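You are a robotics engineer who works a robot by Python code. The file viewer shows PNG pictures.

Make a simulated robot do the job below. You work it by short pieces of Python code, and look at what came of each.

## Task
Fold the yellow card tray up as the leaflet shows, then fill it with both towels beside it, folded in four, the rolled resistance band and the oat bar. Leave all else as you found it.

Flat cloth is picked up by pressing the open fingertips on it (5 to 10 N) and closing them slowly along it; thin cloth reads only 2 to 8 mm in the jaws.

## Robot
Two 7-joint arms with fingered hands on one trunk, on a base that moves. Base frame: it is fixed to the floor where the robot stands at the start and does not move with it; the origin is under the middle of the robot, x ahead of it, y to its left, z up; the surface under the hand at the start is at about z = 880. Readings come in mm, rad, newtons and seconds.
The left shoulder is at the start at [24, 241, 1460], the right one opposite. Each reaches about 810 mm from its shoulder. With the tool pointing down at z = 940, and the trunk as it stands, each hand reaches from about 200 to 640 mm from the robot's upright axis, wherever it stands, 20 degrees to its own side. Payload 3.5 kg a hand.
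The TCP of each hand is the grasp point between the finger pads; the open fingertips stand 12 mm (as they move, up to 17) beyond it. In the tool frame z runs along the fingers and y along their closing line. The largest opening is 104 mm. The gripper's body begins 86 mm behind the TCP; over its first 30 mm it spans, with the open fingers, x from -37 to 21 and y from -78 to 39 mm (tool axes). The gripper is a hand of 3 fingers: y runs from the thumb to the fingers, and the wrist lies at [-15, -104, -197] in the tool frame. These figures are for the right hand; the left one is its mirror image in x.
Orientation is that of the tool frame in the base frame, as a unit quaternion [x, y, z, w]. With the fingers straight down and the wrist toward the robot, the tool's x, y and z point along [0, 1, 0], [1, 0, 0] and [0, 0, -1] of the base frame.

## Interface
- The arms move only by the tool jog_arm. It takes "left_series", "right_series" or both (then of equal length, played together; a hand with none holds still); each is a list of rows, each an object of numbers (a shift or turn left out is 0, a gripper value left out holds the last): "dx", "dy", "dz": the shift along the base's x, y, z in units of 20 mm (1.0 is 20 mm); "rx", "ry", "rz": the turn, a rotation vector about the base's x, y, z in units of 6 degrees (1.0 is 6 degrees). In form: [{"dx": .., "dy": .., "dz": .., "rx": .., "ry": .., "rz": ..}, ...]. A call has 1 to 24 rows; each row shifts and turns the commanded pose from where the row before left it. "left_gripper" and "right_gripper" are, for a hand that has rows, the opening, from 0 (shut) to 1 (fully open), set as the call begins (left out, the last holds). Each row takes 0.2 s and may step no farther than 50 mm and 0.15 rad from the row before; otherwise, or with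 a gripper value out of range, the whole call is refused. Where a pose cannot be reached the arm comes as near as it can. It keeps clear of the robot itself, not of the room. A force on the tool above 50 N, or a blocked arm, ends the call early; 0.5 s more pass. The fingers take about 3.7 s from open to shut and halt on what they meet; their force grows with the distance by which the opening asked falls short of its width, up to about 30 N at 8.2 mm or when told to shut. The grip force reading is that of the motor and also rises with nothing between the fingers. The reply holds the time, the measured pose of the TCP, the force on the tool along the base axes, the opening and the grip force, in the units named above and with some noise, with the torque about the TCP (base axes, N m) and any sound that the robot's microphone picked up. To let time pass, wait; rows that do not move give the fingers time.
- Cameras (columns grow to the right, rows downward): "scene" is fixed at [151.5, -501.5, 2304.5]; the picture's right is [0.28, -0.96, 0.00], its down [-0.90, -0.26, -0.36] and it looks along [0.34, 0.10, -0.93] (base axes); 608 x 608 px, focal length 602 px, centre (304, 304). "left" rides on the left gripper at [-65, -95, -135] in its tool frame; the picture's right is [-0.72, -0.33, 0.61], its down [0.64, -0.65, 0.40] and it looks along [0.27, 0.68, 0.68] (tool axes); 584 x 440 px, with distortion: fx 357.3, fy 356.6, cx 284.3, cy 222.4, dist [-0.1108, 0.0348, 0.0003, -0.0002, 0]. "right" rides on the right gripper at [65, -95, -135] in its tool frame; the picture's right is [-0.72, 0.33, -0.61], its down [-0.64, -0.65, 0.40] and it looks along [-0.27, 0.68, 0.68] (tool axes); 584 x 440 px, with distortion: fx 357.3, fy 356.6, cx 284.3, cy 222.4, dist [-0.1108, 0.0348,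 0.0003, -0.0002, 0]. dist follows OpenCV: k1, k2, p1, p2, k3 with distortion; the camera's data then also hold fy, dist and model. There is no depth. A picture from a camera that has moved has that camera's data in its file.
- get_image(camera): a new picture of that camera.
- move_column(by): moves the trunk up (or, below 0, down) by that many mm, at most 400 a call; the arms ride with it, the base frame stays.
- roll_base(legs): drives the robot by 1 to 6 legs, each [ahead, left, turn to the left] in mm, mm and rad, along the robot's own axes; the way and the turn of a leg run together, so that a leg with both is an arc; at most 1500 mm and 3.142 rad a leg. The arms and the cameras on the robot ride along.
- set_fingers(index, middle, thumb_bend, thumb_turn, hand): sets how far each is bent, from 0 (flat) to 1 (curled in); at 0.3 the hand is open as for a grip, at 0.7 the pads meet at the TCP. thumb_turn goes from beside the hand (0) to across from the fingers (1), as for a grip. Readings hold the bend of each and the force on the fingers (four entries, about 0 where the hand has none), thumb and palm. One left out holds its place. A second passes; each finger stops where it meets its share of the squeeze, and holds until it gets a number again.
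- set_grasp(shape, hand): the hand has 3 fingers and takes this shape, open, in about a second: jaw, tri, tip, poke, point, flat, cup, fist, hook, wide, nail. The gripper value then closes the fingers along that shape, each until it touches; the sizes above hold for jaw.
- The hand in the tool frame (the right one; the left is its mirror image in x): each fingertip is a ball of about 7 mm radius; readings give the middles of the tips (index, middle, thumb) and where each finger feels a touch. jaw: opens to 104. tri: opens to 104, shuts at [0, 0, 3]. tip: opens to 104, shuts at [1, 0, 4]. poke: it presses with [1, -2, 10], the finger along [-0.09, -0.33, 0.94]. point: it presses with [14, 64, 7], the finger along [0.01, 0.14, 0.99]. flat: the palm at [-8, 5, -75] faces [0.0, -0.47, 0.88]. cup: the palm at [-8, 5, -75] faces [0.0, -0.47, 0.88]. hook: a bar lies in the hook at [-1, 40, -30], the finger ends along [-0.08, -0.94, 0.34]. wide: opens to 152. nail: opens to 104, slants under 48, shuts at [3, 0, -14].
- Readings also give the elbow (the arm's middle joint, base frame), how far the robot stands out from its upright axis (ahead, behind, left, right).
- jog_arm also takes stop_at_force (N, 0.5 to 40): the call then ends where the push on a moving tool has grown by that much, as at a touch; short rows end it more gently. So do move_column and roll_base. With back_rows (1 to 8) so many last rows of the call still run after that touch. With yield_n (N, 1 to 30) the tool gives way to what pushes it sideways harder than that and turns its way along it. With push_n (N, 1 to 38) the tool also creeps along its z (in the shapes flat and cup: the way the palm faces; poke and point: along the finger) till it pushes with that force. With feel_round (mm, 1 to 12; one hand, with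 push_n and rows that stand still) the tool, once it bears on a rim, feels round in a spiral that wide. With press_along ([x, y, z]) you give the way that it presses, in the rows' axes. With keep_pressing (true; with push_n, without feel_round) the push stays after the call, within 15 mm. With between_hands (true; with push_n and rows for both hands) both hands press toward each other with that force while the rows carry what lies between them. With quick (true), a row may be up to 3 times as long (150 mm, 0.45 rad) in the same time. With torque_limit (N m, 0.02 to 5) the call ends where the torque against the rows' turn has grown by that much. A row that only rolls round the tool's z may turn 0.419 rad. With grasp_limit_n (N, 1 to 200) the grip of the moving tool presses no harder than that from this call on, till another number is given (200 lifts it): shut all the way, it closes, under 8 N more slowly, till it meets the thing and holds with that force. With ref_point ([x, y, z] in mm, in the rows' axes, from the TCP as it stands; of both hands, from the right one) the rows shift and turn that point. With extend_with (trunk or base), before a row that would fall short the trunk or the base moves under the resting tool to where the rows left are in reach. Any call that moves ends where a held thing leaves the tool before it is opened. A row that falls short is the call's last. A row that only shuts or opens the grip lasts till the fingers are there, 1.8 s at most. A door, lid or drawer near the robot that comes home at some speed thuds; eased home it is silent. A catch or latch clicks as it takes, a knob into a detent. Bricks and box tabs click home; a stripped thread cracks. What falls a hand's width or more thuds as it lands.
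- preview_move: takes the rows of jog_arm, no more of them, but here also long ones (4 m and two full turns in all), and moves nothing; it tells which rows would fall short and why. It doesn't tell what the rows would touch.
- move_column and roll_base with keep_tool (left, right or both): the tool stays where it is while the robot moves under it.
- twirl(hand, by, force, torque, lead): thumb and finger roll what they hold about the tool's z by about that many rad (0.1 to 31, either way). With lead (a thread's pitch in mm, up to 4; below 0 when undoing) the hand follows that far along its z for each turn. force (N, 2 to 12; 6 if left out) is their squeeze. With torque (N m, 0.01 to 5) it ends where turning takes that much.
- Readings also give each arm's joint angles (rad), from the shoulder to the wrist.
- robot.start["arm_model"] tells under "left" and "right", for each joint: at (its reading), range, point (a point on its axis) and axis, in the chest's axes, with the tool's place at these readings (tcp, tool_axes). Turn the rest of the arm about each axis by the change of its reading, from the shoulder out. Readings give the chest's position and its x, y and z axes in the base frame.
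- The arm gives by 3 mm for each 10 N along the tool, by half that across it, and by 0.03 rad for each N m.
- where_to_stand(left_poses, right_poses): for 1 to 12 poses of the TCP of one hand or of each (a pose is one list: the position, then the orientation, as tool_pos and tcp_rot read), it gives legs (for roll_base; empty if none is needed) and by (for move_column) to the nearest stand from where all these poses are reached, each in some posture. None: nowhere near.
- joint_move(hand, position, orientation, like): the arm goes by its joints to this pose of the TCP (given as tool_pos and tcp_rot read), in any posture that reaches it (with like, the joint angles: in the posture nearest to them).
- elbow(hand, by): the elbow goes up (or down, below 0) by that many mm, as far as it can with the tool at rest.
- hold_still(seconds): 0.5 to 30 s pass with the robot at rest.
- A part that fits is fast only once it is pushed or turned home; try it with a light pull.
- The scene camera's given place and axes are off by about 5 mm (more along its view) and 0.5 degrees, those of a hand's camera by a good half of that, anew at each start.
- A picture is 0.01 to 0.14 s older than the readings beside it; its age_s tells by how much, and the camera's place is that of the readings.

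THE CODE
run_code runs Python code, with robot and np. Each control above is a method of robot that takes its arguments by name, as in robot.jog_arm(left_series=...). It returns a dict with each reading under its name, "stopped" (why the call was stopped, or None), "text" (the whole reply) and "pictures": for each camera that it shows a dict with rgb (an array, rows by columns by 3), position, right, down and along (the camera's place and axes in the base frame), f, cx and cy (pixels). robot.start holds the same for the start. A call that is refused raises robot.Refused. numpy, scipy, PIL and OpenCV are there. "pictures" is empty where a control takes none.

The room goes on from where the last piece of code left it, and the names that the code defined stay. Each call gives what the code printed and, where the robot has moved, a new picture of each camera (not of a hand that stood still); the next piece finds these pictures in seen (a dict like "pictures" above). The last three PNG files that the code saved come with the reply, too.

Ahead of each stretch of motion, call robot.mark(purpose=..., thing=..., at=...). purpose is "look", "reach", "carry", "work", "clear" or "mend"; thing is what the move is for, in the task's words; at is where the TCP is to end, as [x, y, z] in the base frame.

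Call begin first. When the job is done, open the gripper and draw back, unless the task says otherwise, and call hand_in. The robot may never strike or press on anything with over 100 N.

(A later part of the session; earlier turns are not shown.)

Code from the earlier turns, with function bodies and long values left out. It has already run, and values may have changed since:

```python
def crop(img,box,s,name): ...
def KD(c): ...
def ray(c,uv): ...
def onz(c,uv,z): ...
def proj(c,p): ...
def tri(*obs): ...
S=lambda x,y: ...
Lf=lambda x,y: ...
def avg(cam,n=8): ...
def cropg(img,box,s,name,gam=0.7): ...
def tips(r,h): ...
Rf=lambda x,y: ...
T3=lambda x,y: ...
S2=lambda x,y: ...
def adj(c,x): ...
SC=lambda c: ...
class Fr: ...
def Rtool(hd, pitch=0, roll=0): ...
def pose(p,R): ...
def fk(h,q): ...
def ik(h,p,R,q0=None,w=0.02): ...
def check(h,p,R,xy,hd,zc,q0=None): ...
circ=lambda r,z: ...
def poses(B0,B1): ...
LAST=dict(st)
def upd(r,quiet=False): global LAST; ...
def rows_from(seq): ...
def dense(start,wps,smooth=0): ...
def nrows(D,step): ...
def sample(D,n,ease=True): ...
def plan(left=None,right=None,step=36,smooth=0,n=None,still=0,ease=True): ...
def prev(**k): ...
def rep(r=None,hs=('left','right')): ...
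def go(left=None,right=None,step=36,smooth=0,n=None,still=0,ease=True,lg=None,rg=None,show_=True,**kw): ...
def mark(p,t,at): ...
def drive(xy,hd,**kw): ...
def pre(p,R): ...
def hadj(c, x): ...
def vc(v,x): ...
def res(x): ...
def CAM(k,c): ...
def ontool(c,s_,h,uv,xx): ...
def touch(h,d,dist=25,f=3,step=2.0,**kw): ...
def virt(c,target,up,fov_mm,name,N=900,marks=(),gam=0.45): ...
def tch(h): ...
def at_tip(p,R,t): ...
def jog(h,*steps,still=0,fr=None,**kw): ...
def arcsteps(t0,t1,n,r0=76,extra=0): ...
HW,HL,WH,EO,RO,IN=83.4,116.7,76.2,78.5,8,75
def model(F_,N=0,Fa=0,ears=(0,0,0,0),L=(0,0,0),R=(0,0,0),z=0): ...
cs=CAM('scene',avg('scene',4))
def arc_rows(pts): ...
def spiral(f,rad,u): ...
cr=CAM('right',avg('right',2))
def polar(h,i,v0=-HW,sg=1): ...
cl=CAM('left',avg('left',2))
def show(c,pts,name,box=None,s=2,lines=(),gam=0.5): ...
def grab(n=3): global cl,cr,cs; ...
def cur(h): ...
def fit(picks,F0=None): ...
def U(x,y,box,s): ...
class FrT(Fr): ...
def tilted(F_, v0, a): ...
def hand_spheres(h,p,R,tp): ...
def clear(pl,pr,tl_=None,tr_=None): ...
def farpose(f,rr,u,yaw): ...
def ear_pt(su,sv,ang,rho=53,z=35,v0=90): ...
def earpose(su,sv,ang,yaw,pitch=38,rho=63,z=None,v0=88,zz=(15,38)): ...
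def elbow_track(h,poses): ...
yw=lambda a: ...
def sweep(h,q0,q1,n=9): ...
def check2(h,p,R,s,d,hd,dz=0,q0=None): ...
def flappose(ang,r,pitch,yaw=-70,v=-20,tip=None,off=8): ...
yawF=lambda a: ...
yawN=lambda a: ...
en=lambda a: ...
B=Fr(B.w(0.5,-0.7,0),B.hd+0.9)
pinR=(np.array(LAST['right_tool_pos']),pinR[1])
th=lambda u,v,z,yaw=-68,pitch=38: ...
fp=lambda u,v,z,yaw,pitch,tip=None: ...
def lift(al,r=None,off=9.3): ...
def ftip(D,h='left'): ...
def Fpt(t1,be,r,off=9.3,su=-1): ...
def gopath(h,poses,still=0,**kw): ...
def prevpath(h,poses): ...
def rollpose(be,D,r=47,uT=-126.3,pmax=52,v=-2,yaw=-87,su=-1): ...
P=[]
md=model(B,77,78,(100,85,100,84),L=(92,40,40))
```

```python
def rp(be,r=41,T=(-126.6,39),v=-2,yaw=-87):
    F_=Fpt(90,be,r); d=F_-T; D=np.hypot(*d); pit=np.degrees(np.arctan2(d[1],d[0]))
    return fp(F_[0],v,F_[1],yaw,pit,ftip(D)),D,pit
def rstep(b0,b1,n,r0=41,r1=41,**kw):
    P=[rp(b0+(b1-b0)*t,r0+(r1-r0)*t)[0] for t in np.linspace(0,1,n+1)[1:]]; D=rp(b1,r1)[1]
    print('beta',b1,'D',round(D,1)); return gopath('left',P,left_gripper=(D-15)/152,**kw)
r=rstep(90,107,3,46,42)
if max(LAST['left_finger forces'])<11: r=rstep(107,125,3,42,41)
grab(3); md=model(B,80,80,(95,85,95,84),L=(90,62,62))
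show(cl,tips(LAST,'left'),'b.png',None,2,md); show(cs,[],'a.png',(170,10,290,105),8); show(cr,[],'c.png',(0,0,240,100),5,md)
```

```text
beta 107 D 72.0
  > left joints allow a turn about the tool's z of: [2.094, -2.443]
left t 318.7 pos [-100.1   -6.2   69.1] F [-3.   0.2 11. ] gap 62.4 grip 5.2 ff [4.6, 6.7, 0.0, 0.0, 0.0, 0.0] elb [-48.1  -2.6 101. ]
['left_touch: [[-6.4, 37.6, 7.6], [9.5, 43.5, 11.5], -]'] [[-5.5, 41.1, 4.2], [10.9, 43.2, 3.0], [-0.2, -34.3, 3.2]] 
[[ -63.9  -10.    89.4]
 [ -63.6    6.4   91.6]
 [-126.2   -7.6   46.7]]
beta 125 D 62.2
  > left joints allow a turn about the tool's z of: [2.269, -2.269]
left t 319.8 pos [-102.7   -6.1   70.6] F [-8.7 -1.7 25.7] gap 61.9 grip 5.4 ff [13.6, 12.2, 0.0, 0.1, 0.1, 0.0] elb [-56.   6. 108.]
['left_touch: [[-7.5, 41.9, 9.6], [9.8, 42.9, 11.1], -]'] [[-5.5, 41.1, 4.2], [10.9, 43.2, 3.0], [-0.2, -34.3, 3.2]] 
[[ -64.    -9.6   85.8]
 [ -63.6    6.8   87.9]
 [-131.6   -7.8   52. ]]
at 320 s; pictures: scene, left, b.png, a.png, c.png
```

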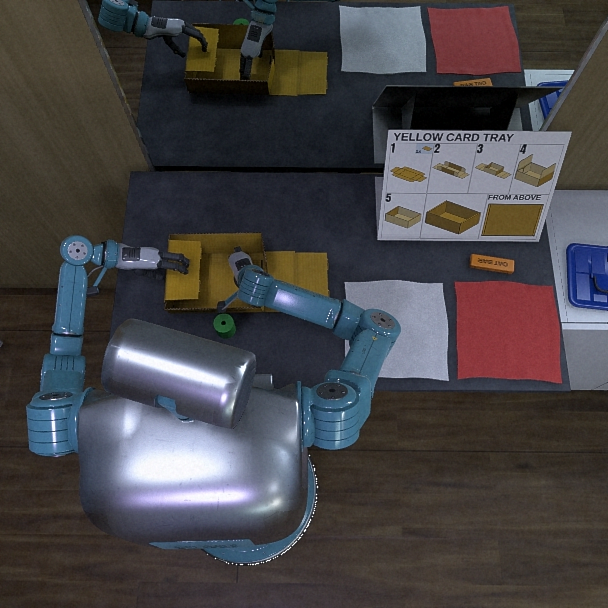

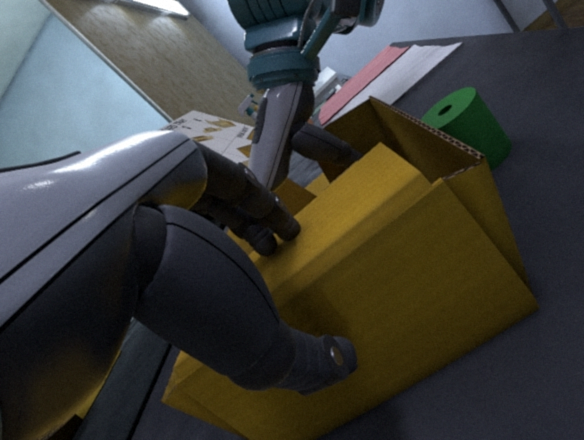

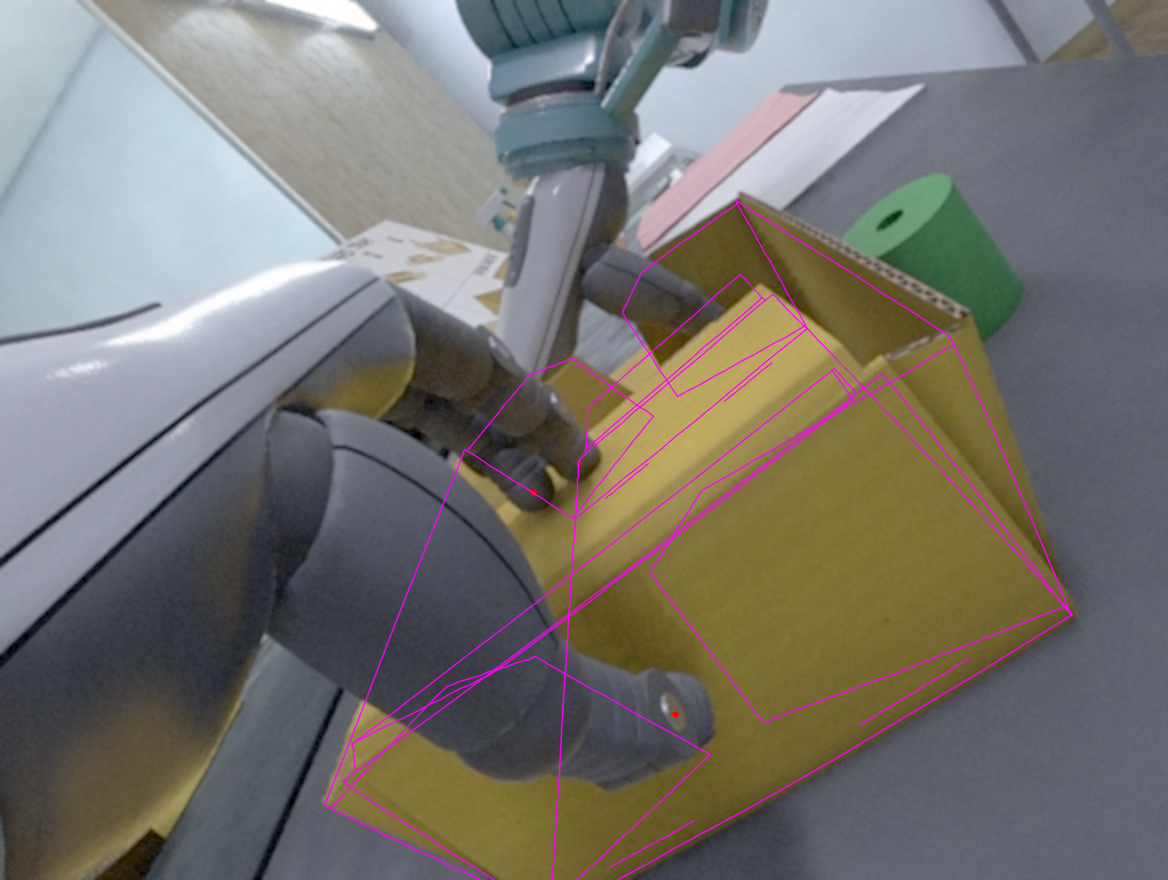

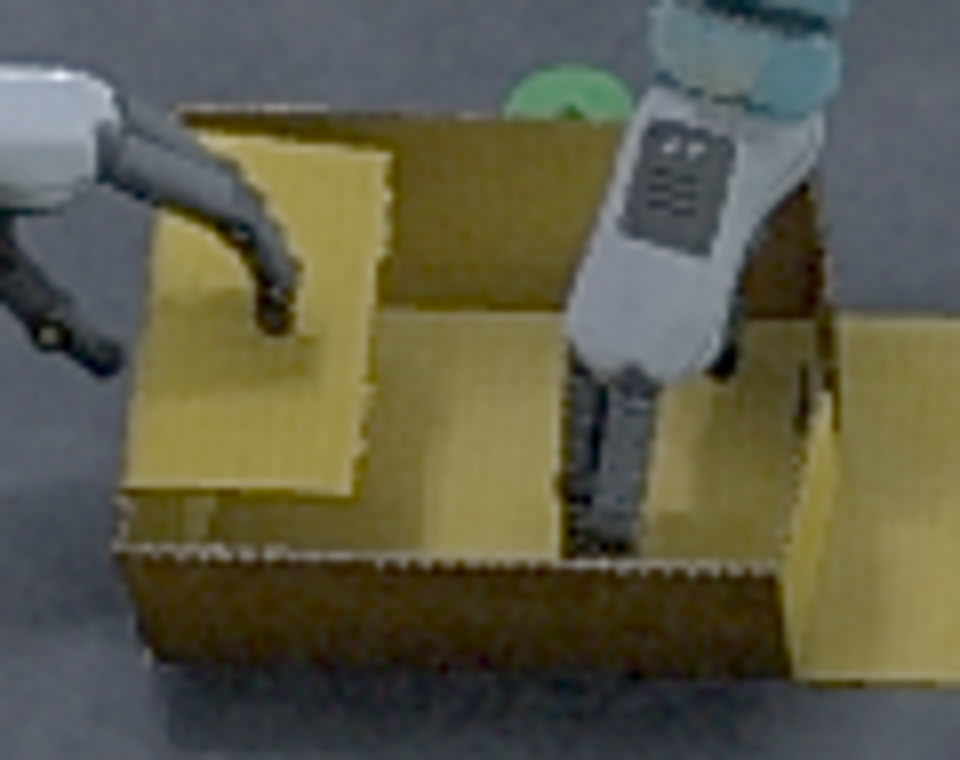

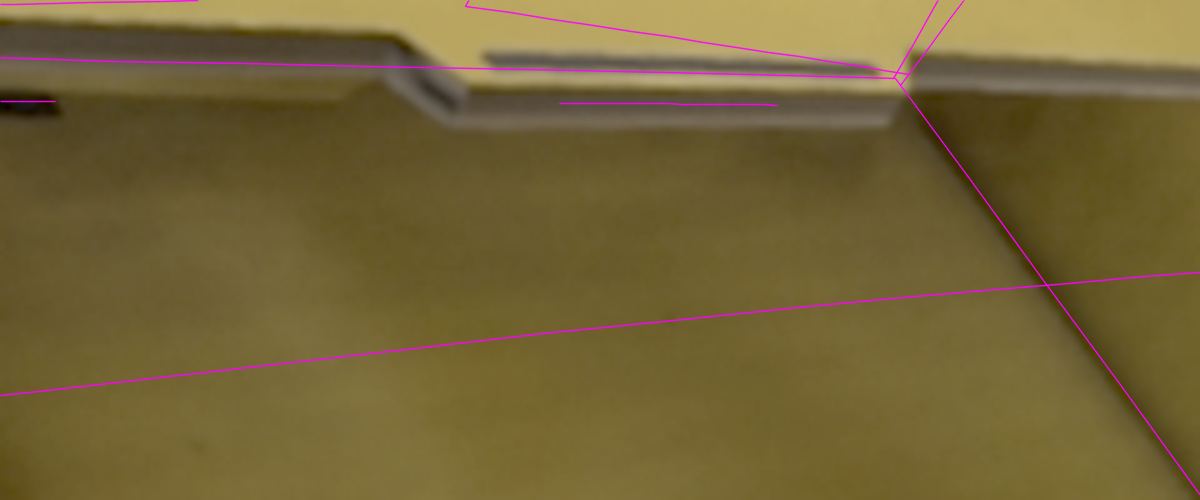

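```python
mark('mend','left inner wall of the yellow tray',B.w(-110,-6,70))
r=jog('left',(-2,0,6),(-3,0,3),(-3,0,0),(-3,0,0),still=1)
grab(6); md=model(B,79,79,(95,85,95,84),L=(90,47,47))
show(cl,tips(LAST,'left'),'b.png',None,2,md); show(cs,tips(LAST,'left'),'a.png',(120,210,260,330),8,md); show(cr,[],'c.png',(0,0,240,100),5,md)
```

```text
> left joints allow a turn about the tool's z of: [2.269, -2.269]
left t 321.4 pos [-107.4   -6.3   72.9] F [ 6.5  1.  15.7] gap 55.4 grip 12.6 ff [8.8, 7.6, 0.0, 0.1, 0.1, 0.0] elb [-59.9   7.1 111. ]
['left_touch: [[-8.3, 39.7, 9.8], [12.7, 43.6, 11.8], -]'] [[-5.7, 39.5, 3.1], [10.6, 43.0, 4.0], [-1.1, -23.6, 2.0]] 
[[ -70.4  -10.1   87.7]
 [ -67.8    6.4   88.4]
 [-127.6   -8.5   60.6]]
at 322 s; pictures: scene, left, b.png, a.png, c.png
```

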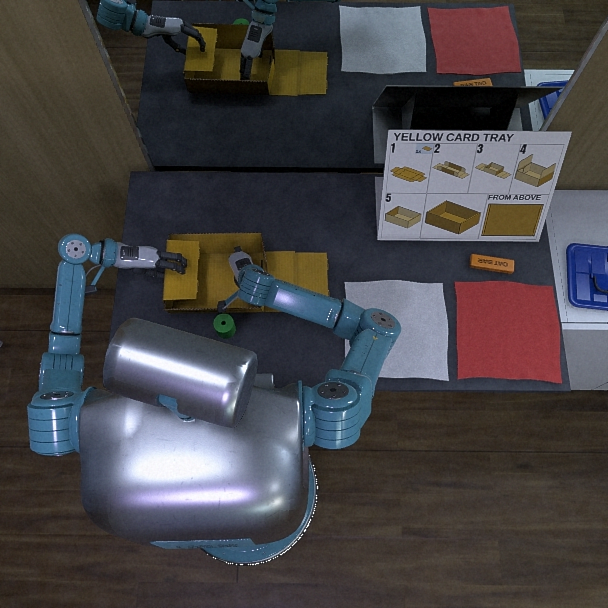

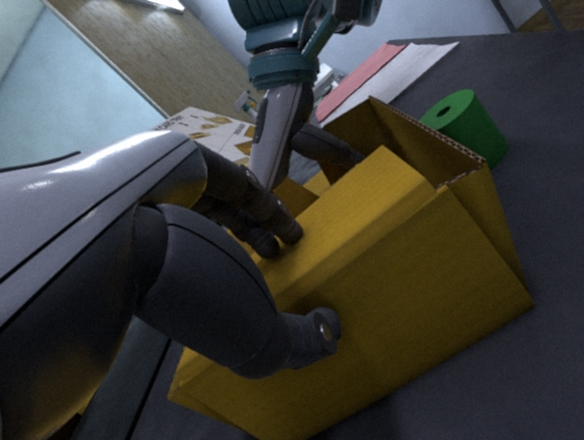

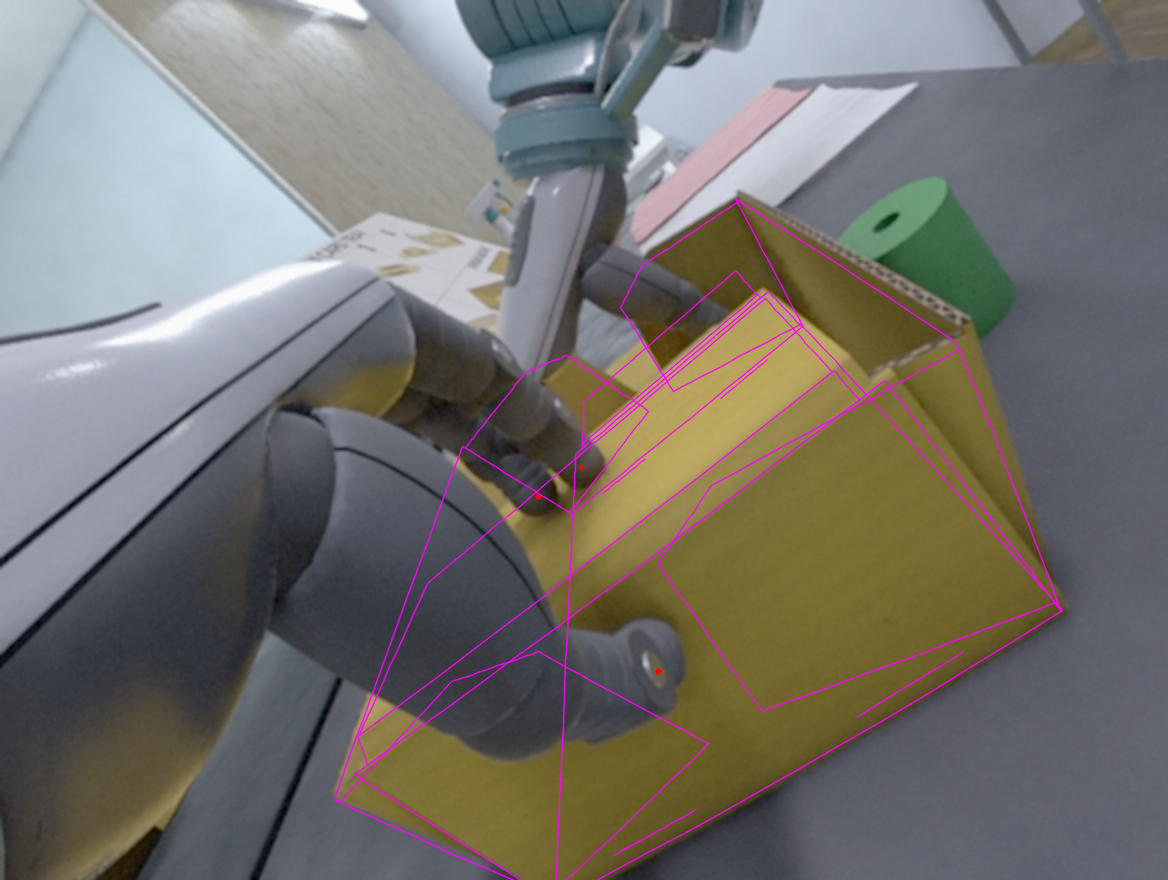

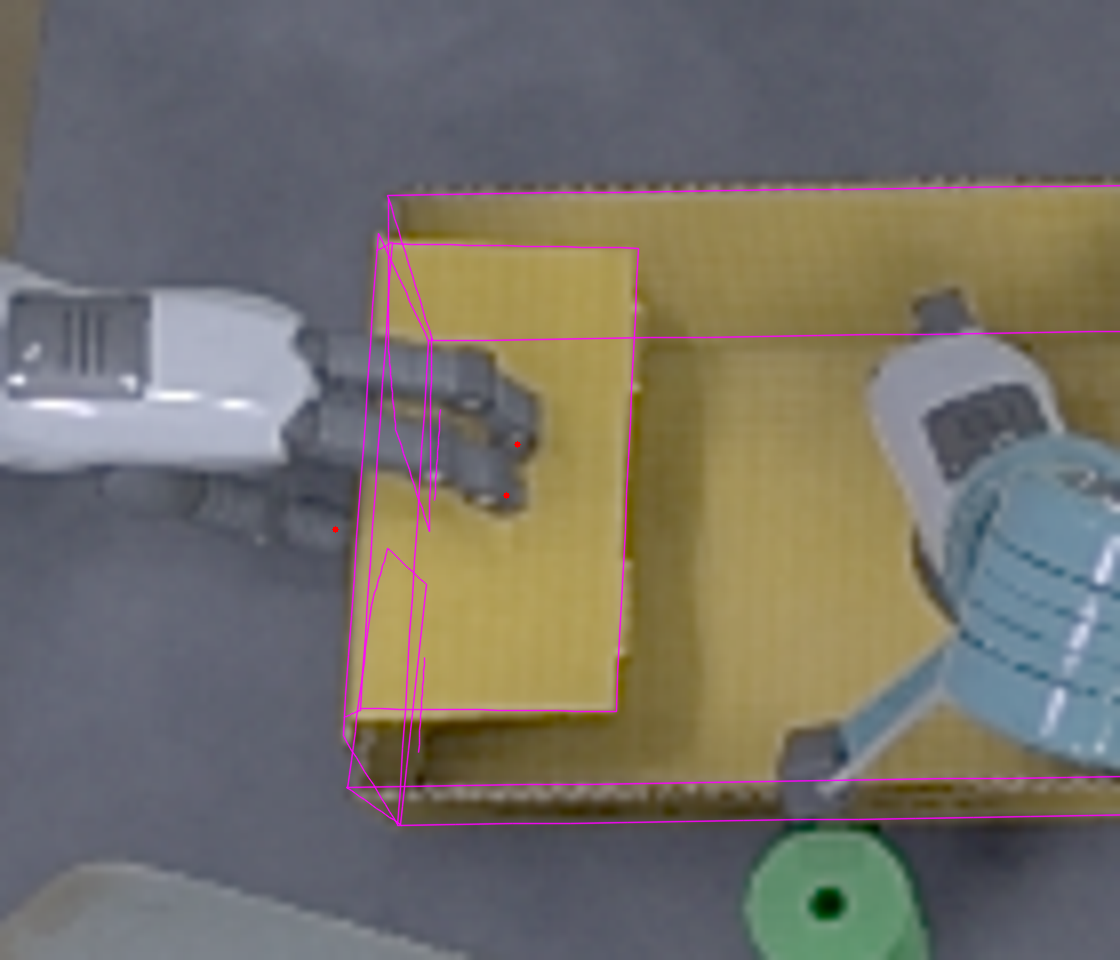

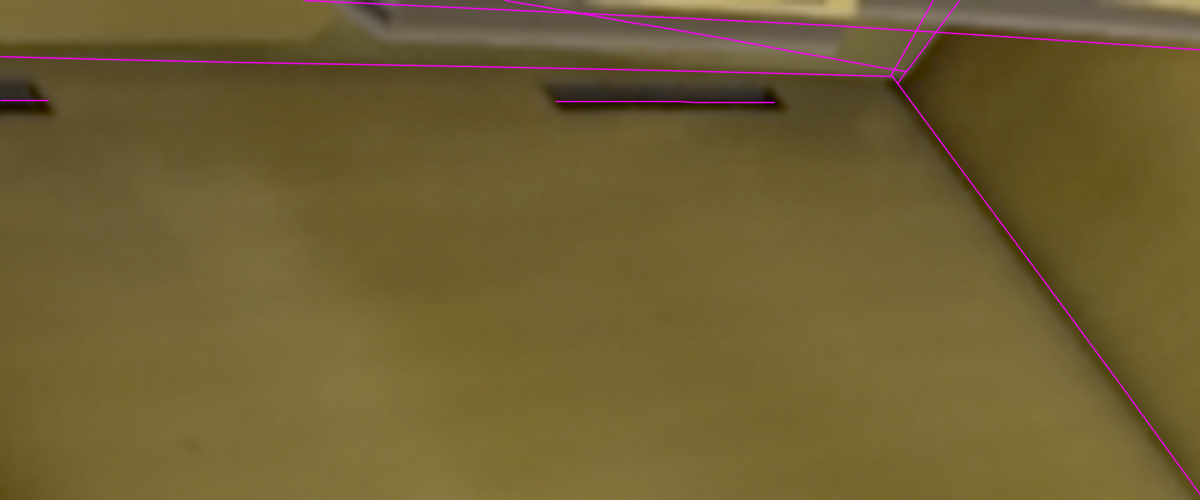

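```python
r=jog('left',(0,0,4),(0,0,4),(0,0,4),(0,0,2),still=2,left_gripper=56/152)
grab(6); md=model(B,78,79,(90,85,90,84),L=(86,45,45))
show(cl,tips(LAST,'left'),'b.png',None,2,md); show(cs,tips(LAST,'left'),'a.png',(120,210,260,330),8,md); show(cr,[],'c.png',(0,0,240,100),5,md)
```

```text
> left joints allow a turn about the tool's z of: [2.269, -2.094]
left t 325.4 pos [-111.6   -6.4   80.4] F [-0.7  0.5  2.2] gap 55.7 grip 0.1 ff [0.0, 2.5, 0.1, 0.0, 0.0, 0.0] elb [-63.2  10.1 114. ]
['left_touch: [-, [12.6, 32.2, 12.3], -]'] [[-5.9, 34.4, 3.9], [11.3, 32.9, 4.3], [-0.1, -35.3, 2.7]] 
[[ -78.6  -10.5   91.5]
 [ -80.7    6.6   90.4]
 [-142.4   -8.3   62.9]]
at 326 s; pictures: scene, left, b.png, a.png, c.png
```

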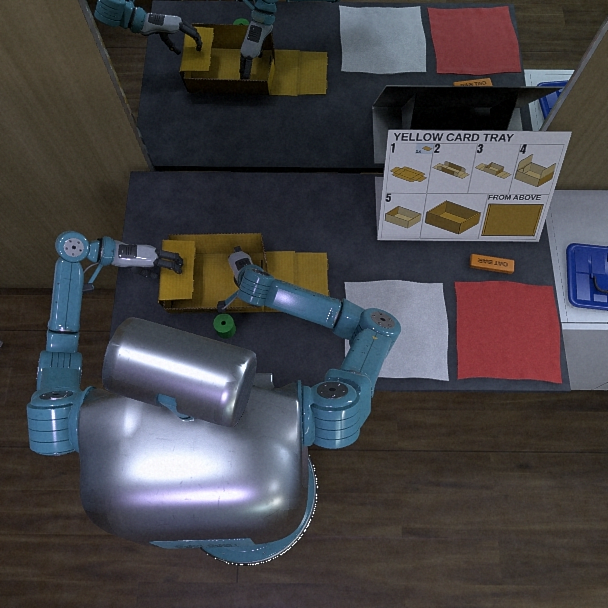

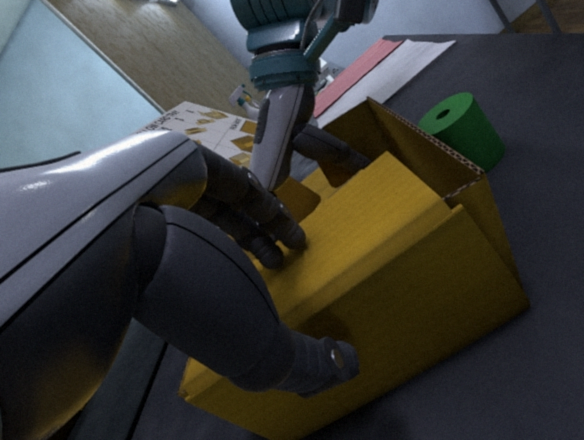

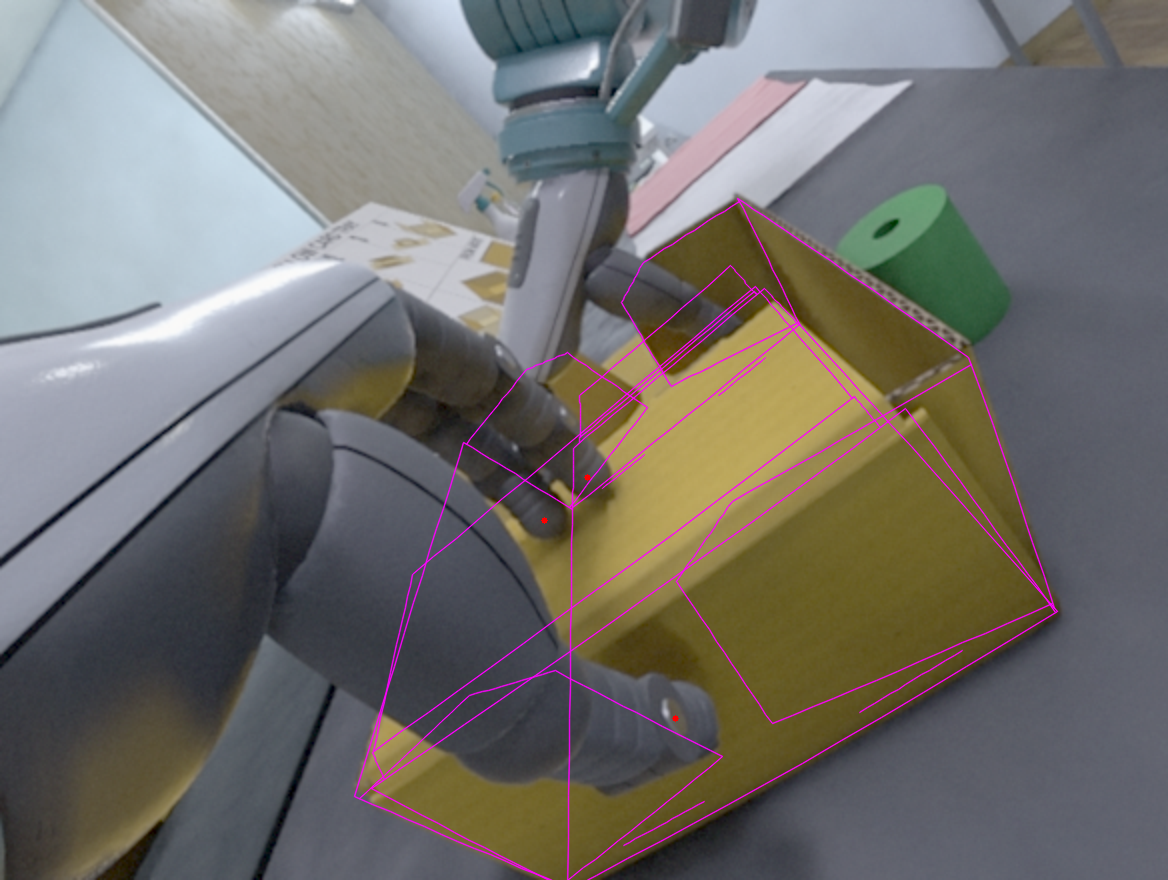

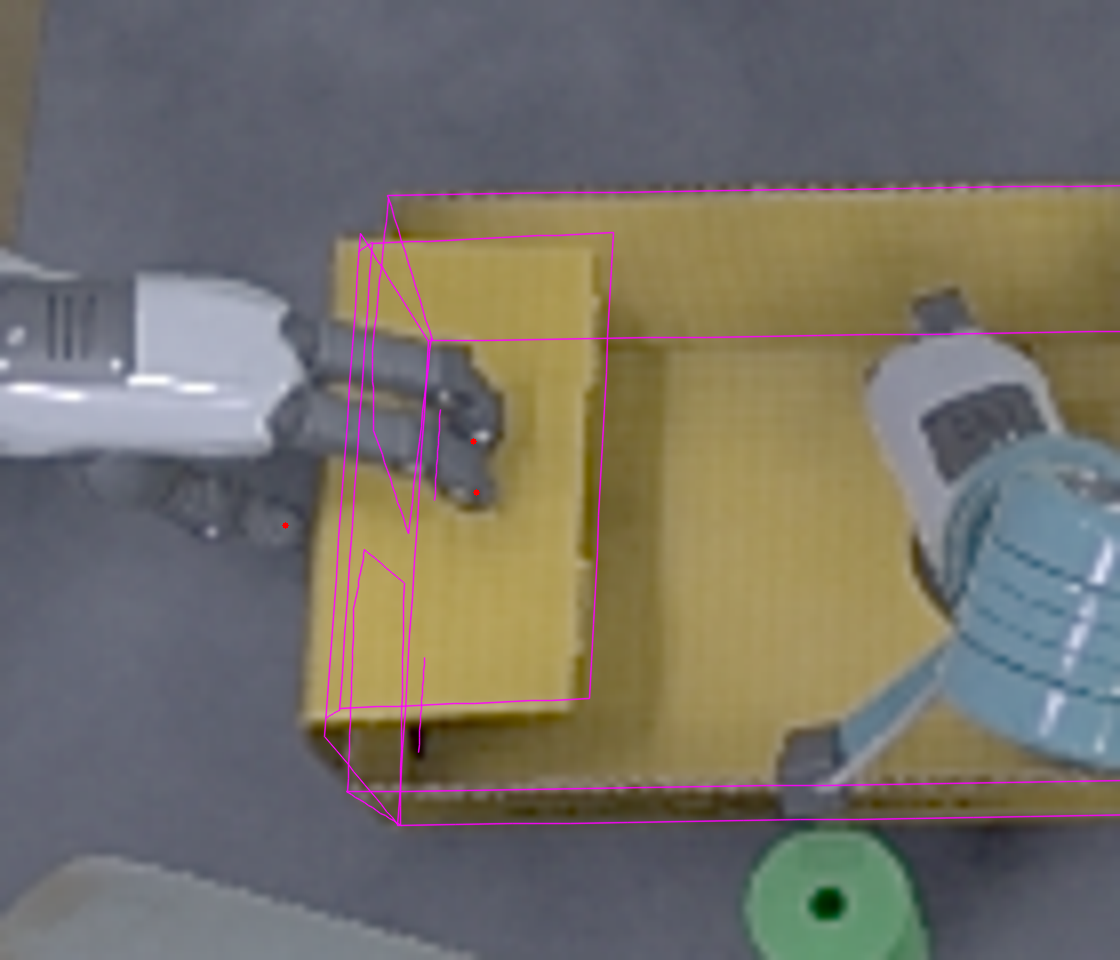

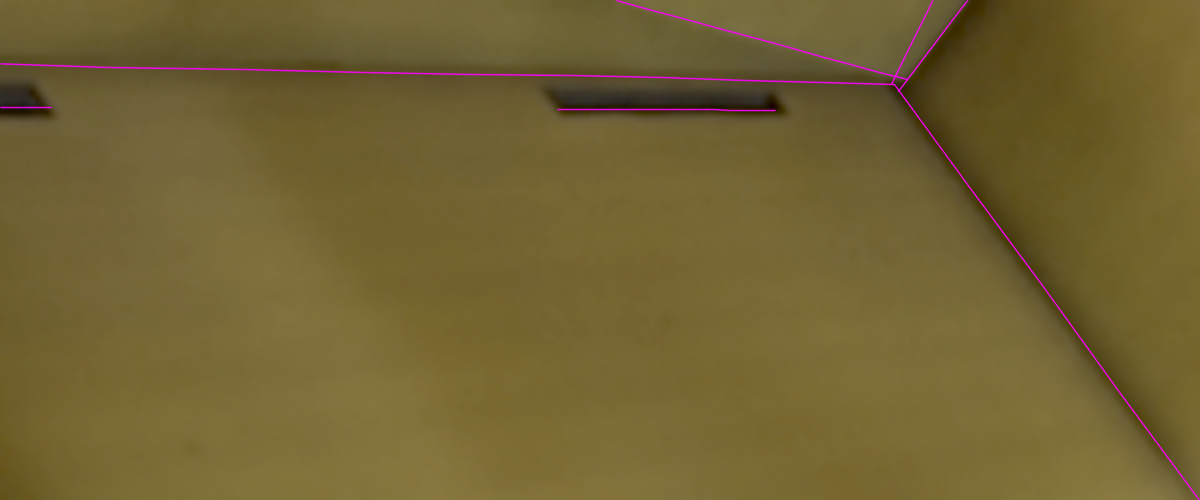

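```python
def rp2(t1,be,r,zT,v=-2,yaw=-87):
    F_=Fpt(t1,be,r); T=np.array([-HL-9.8/np.sin(np.radians(t1))-zT/np.tan(np.radians(t1)),zT]); d=F_-T; D=np.hypot(*d); pit=np.degrees(np.arctan2(d[1],d[0]))
    return fp(F_[0],v,F_[1],yaw,pit,ftip(D)),D,pit
def rstep2(a,b,n,**kw):
    a=np.array(a,float); b=np.array(b,float); P=[rp2(*(a+(b-a)*t))[0] for t in np.linspace(0,1,n+1)[1:]]; _,D,pit=rp2(*b)
    print('state',b,'D',round(D,1),'pitch',round(pit),'F',Fpt(*b[:3])); return gopath('left',P,left_gripper=(D-14)/152,**kw)
mark('work','left inner wall of the yellow tray',B.w(-113,-5,38))
r=rstep2((81,102,43,56),(82,120,43,47),4,stop_at_force=8)
grab(4); md=model(B,78,79,(86,85,86,84),L=(82,60,60))
show(cl,tips(LAST,'left'),'b.png',None,2,md); show(cs,tips(LAST,'left'),'a.png',(120,210,260,330),8,md); show(cr,[],'c.png',(0,0,240,100),5,md)
```

```text
state [ 82. 120.  43.  47.] D 62.0 pitch 27 F [-78.   75.2]
STOP stopped in row 4 (left hand): the force on the tool changed by as much as was asked; the commanded pose now lies on the row's line, as far along as the tool got
  > left joints allow a turn about the tool's z of: [2.269, -2.269]
  > stopped in row 4 (left hand): the force on the tool changed by as much as was asked; the commanded pose now lies on the row's line, as far along as the tool got
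left t 327.4 pos [-107.9   -6.9   71.6] F [-0.9  1.5  4. ] gap 49.6 grip 0.0 ff [0.1, 3.8, 0.0, 0.1, 0.0, 0.1] elb [-59.3   1.7 107. ]
['left_touch: [-, [13.1, 32.5, 13.7], -]'] [[-5.8, 33.0, 3.7], [10.6, 33.3, 4.9], [-0.3, -31.8, 2.7]] 
[[ -77.   -11.    84.3]
 [ -77.     5.4   83.4]
 [-134.4   -8.7   53.9]]
at 328 s; pictures: scene, left, b.png, a.png, c.png
```

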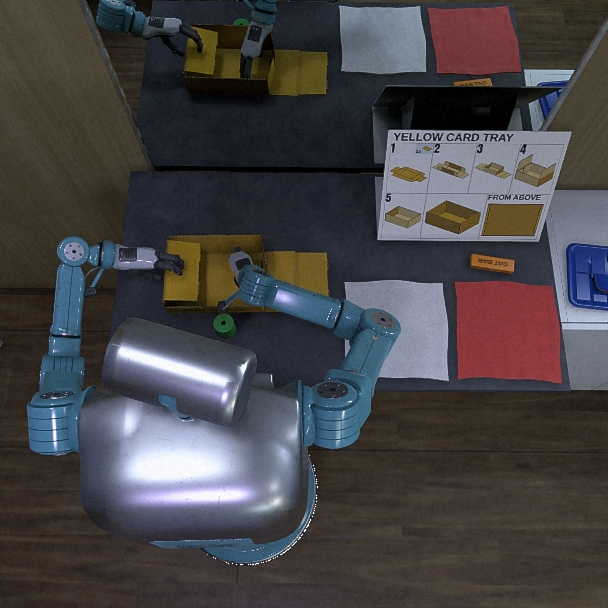

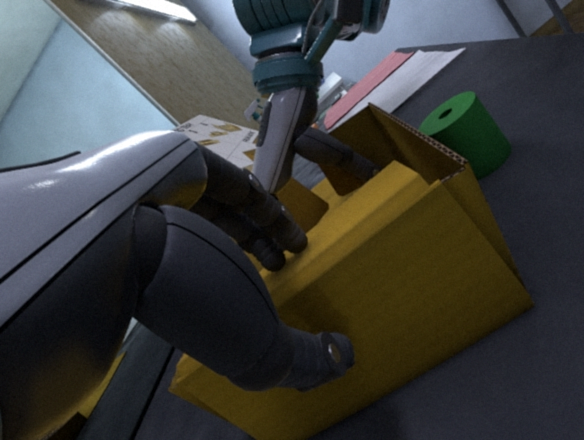

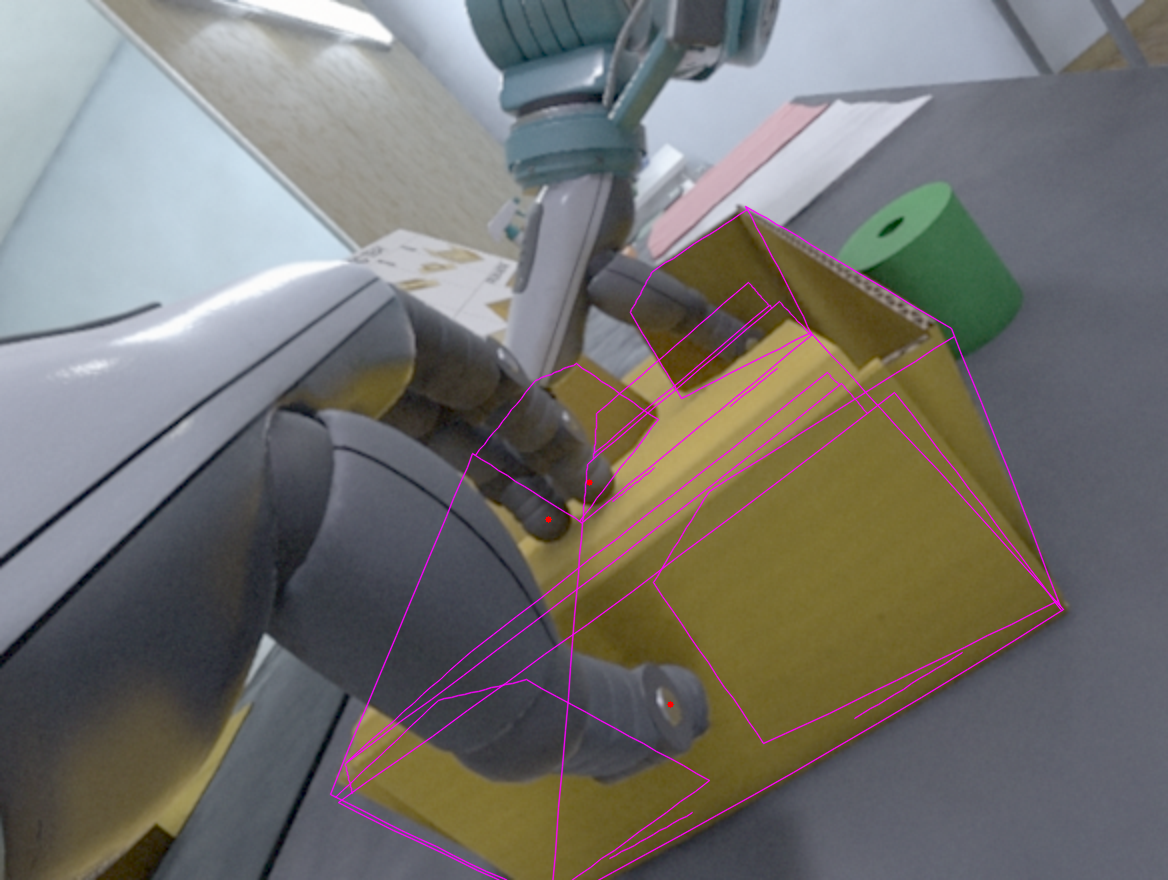

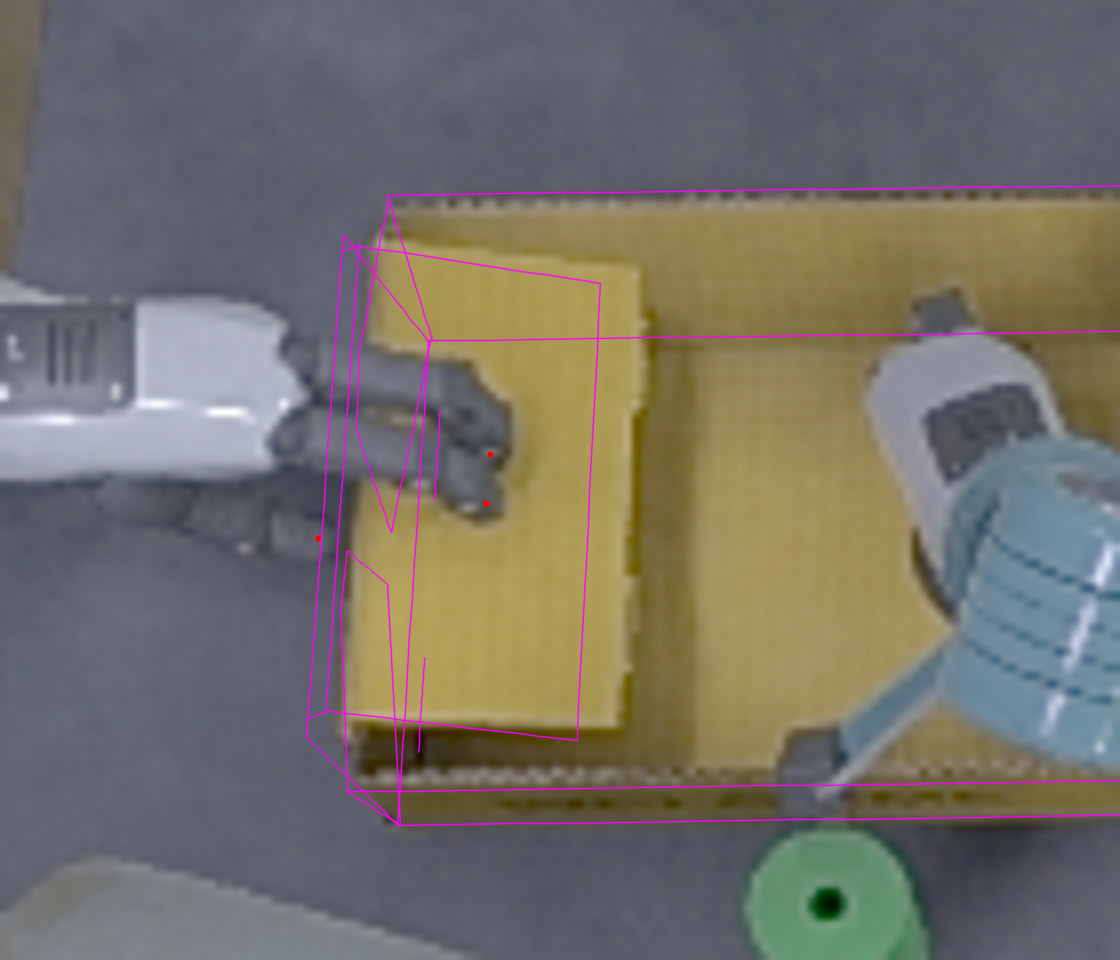

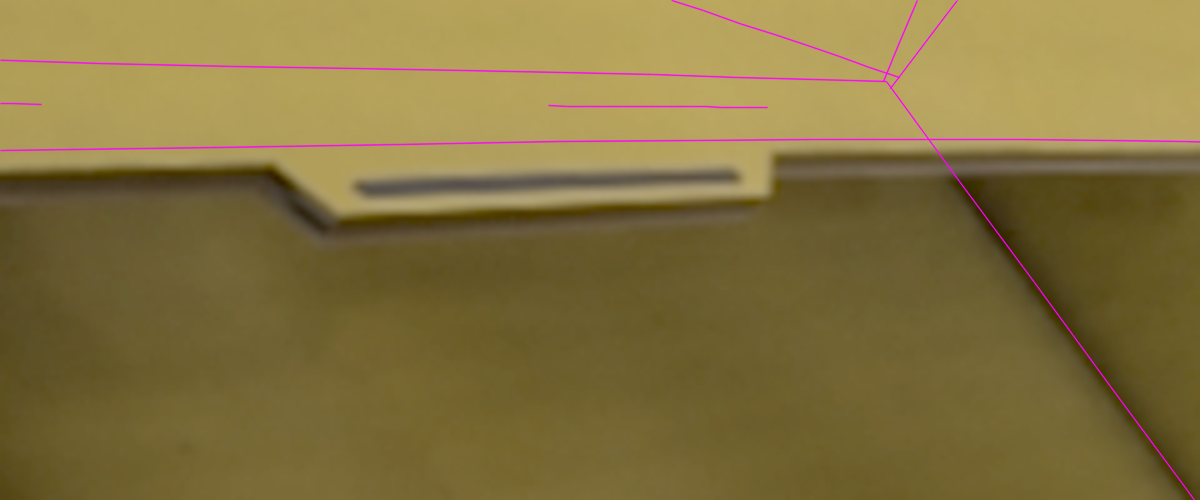

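```python
r=rstep2((89,107,33,54),(85,127,33,50),4,stop_at_force=9)
grab(4); md=model(B,83,83,(88,85,88,84),L=(86,62,62))
show(cl,tips(LAST,'left'),'b.png',None,2,md); show(cs,tips(LAST,'left'),'a.png',(120,210,260,330),8,md); show(cr,[],'c.png',(0,0,240,140),5,md)
```

```text
state [ 85. 127.  33.  50.] D 52.3 pitch 26 F [-83.8  72.8]
  > left joints allow a turn about the tool's z of: [2.269, -2.269]
left t 330.8 pos [-107.3   -6.1   70.8] F [ 1.4 -1.8  9.2] gap 42.6 grip 5.3 ff [3.5, 6.0, 0.0, 0.0, 0.0, 0.0] elb [-60.6   8.3 112. ]
['left_touch: [[-5.4, 25.8, 7.6], [13.6, 30.9, 11.8], -]'] [[-5.4, 30.2, 4.3], [10.8, 31.9, 3.8], [0.0, -24.8, 2.8]] 
[[ -78.   -10.1   80. ]
 [ -77.4    6.1   81.1]
 [-128.4   -7.1   57.5]]
at 331 s; pictures: scene, left, b.png, a.png, c.png
```

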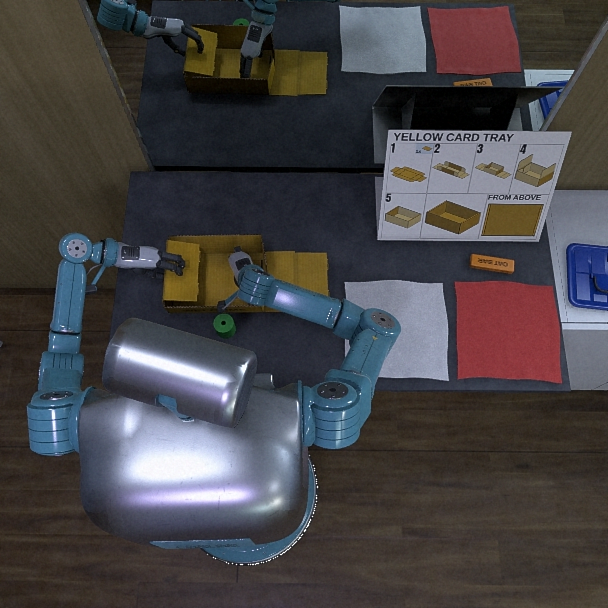

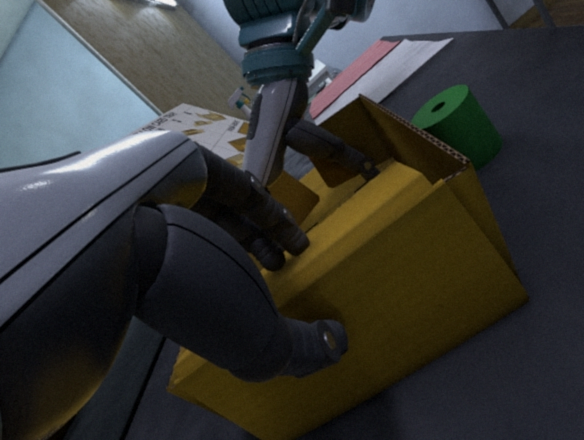

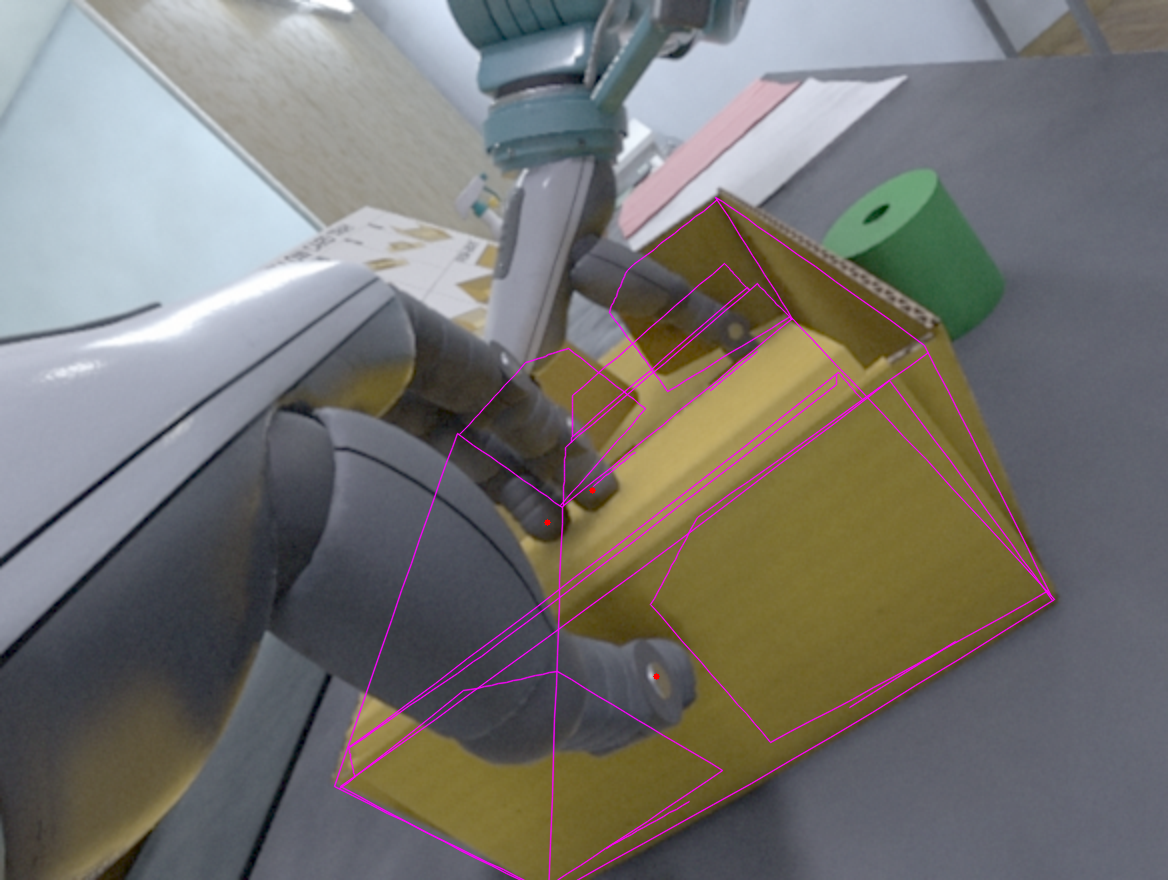

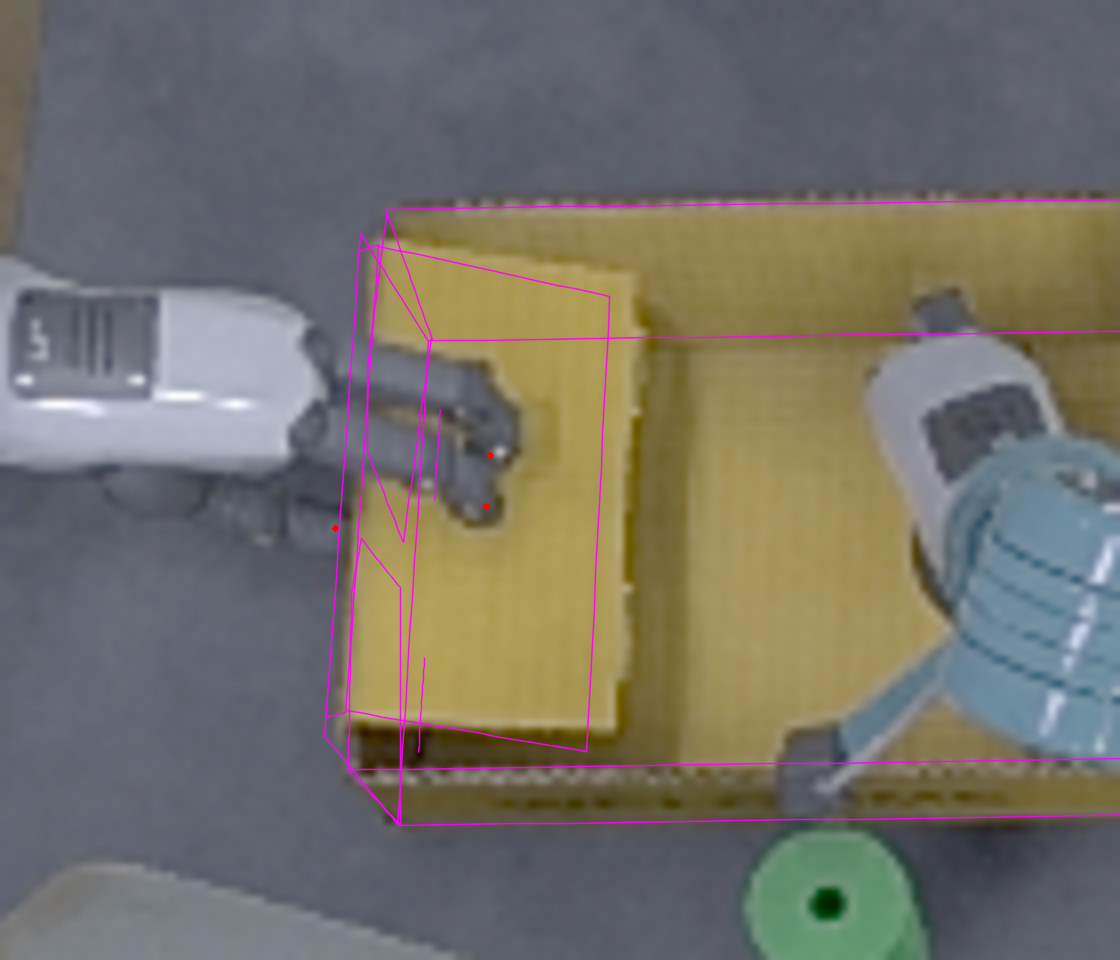

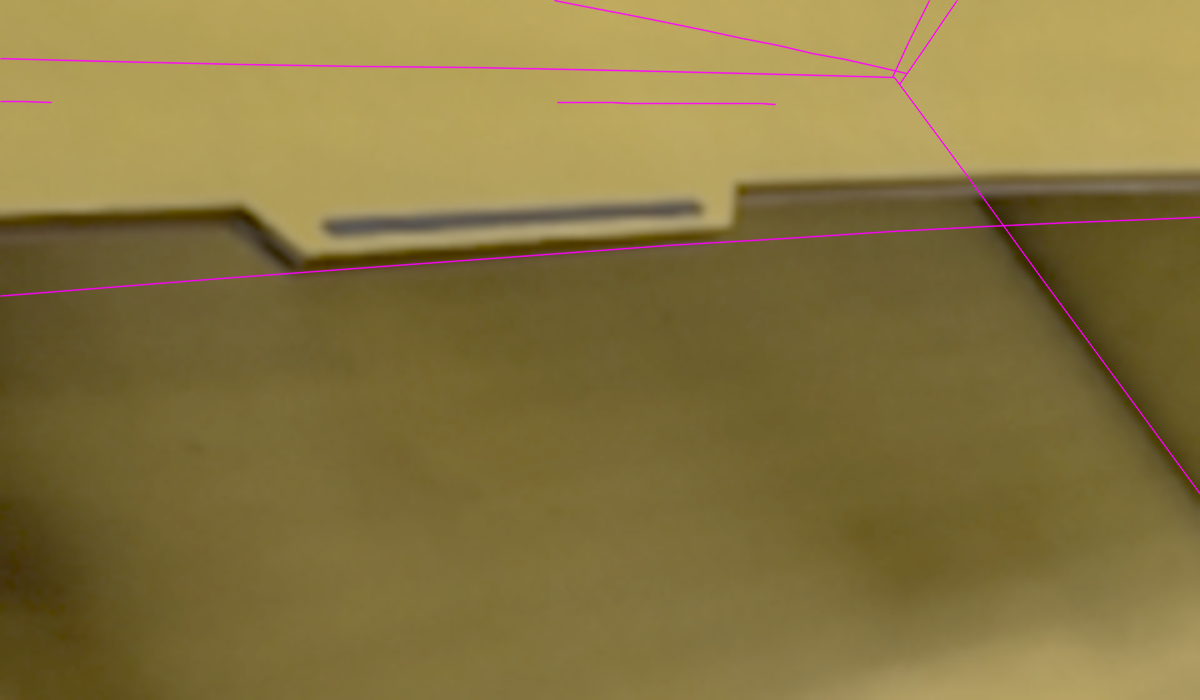

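```python
r=jog('left',(-3,0,0),(-3,0,0),(-3,0,0),still=1)
grab(4); md=model(B,83,83,(88,85,88,84),L=(86,62,62))
show(cl,tips(LAST,'left'),'b.png',None,2,md); show(cs,tips(LAST,'left'),'a.png',(120,210,260,330),8,md); show(cr,[],'c.png',(0,0,240,140),5,md)
```

```text
> left joints allow a turn about the tool's z of: [2.269, -2.269]
left t 333.9 pos [-115.4   -6.    68.4] F [ 3.9 -0.6  4.3] gap 43.4 grip 5.4 ff [2.4, 3.0, 0.1, 0.0, 0.0, 0.0] elb [-64.    7.2 113. ]
['left_touch: [[-5.8, 26.5, 7.2], [15.0, 30.7, 11.8], -]'] [[-5.4, 30.2, 4.3], [11.3, 33.2, 4.2], [0.0, -24.8, 2.8]] 
[[ -86.   -10.    77.4]
 [ -84.1    6.8   78.7]
 [-136.6   -7.1   55.3]]
at 334 s; pictures: scene, left, b.png, a.png, c.png
```

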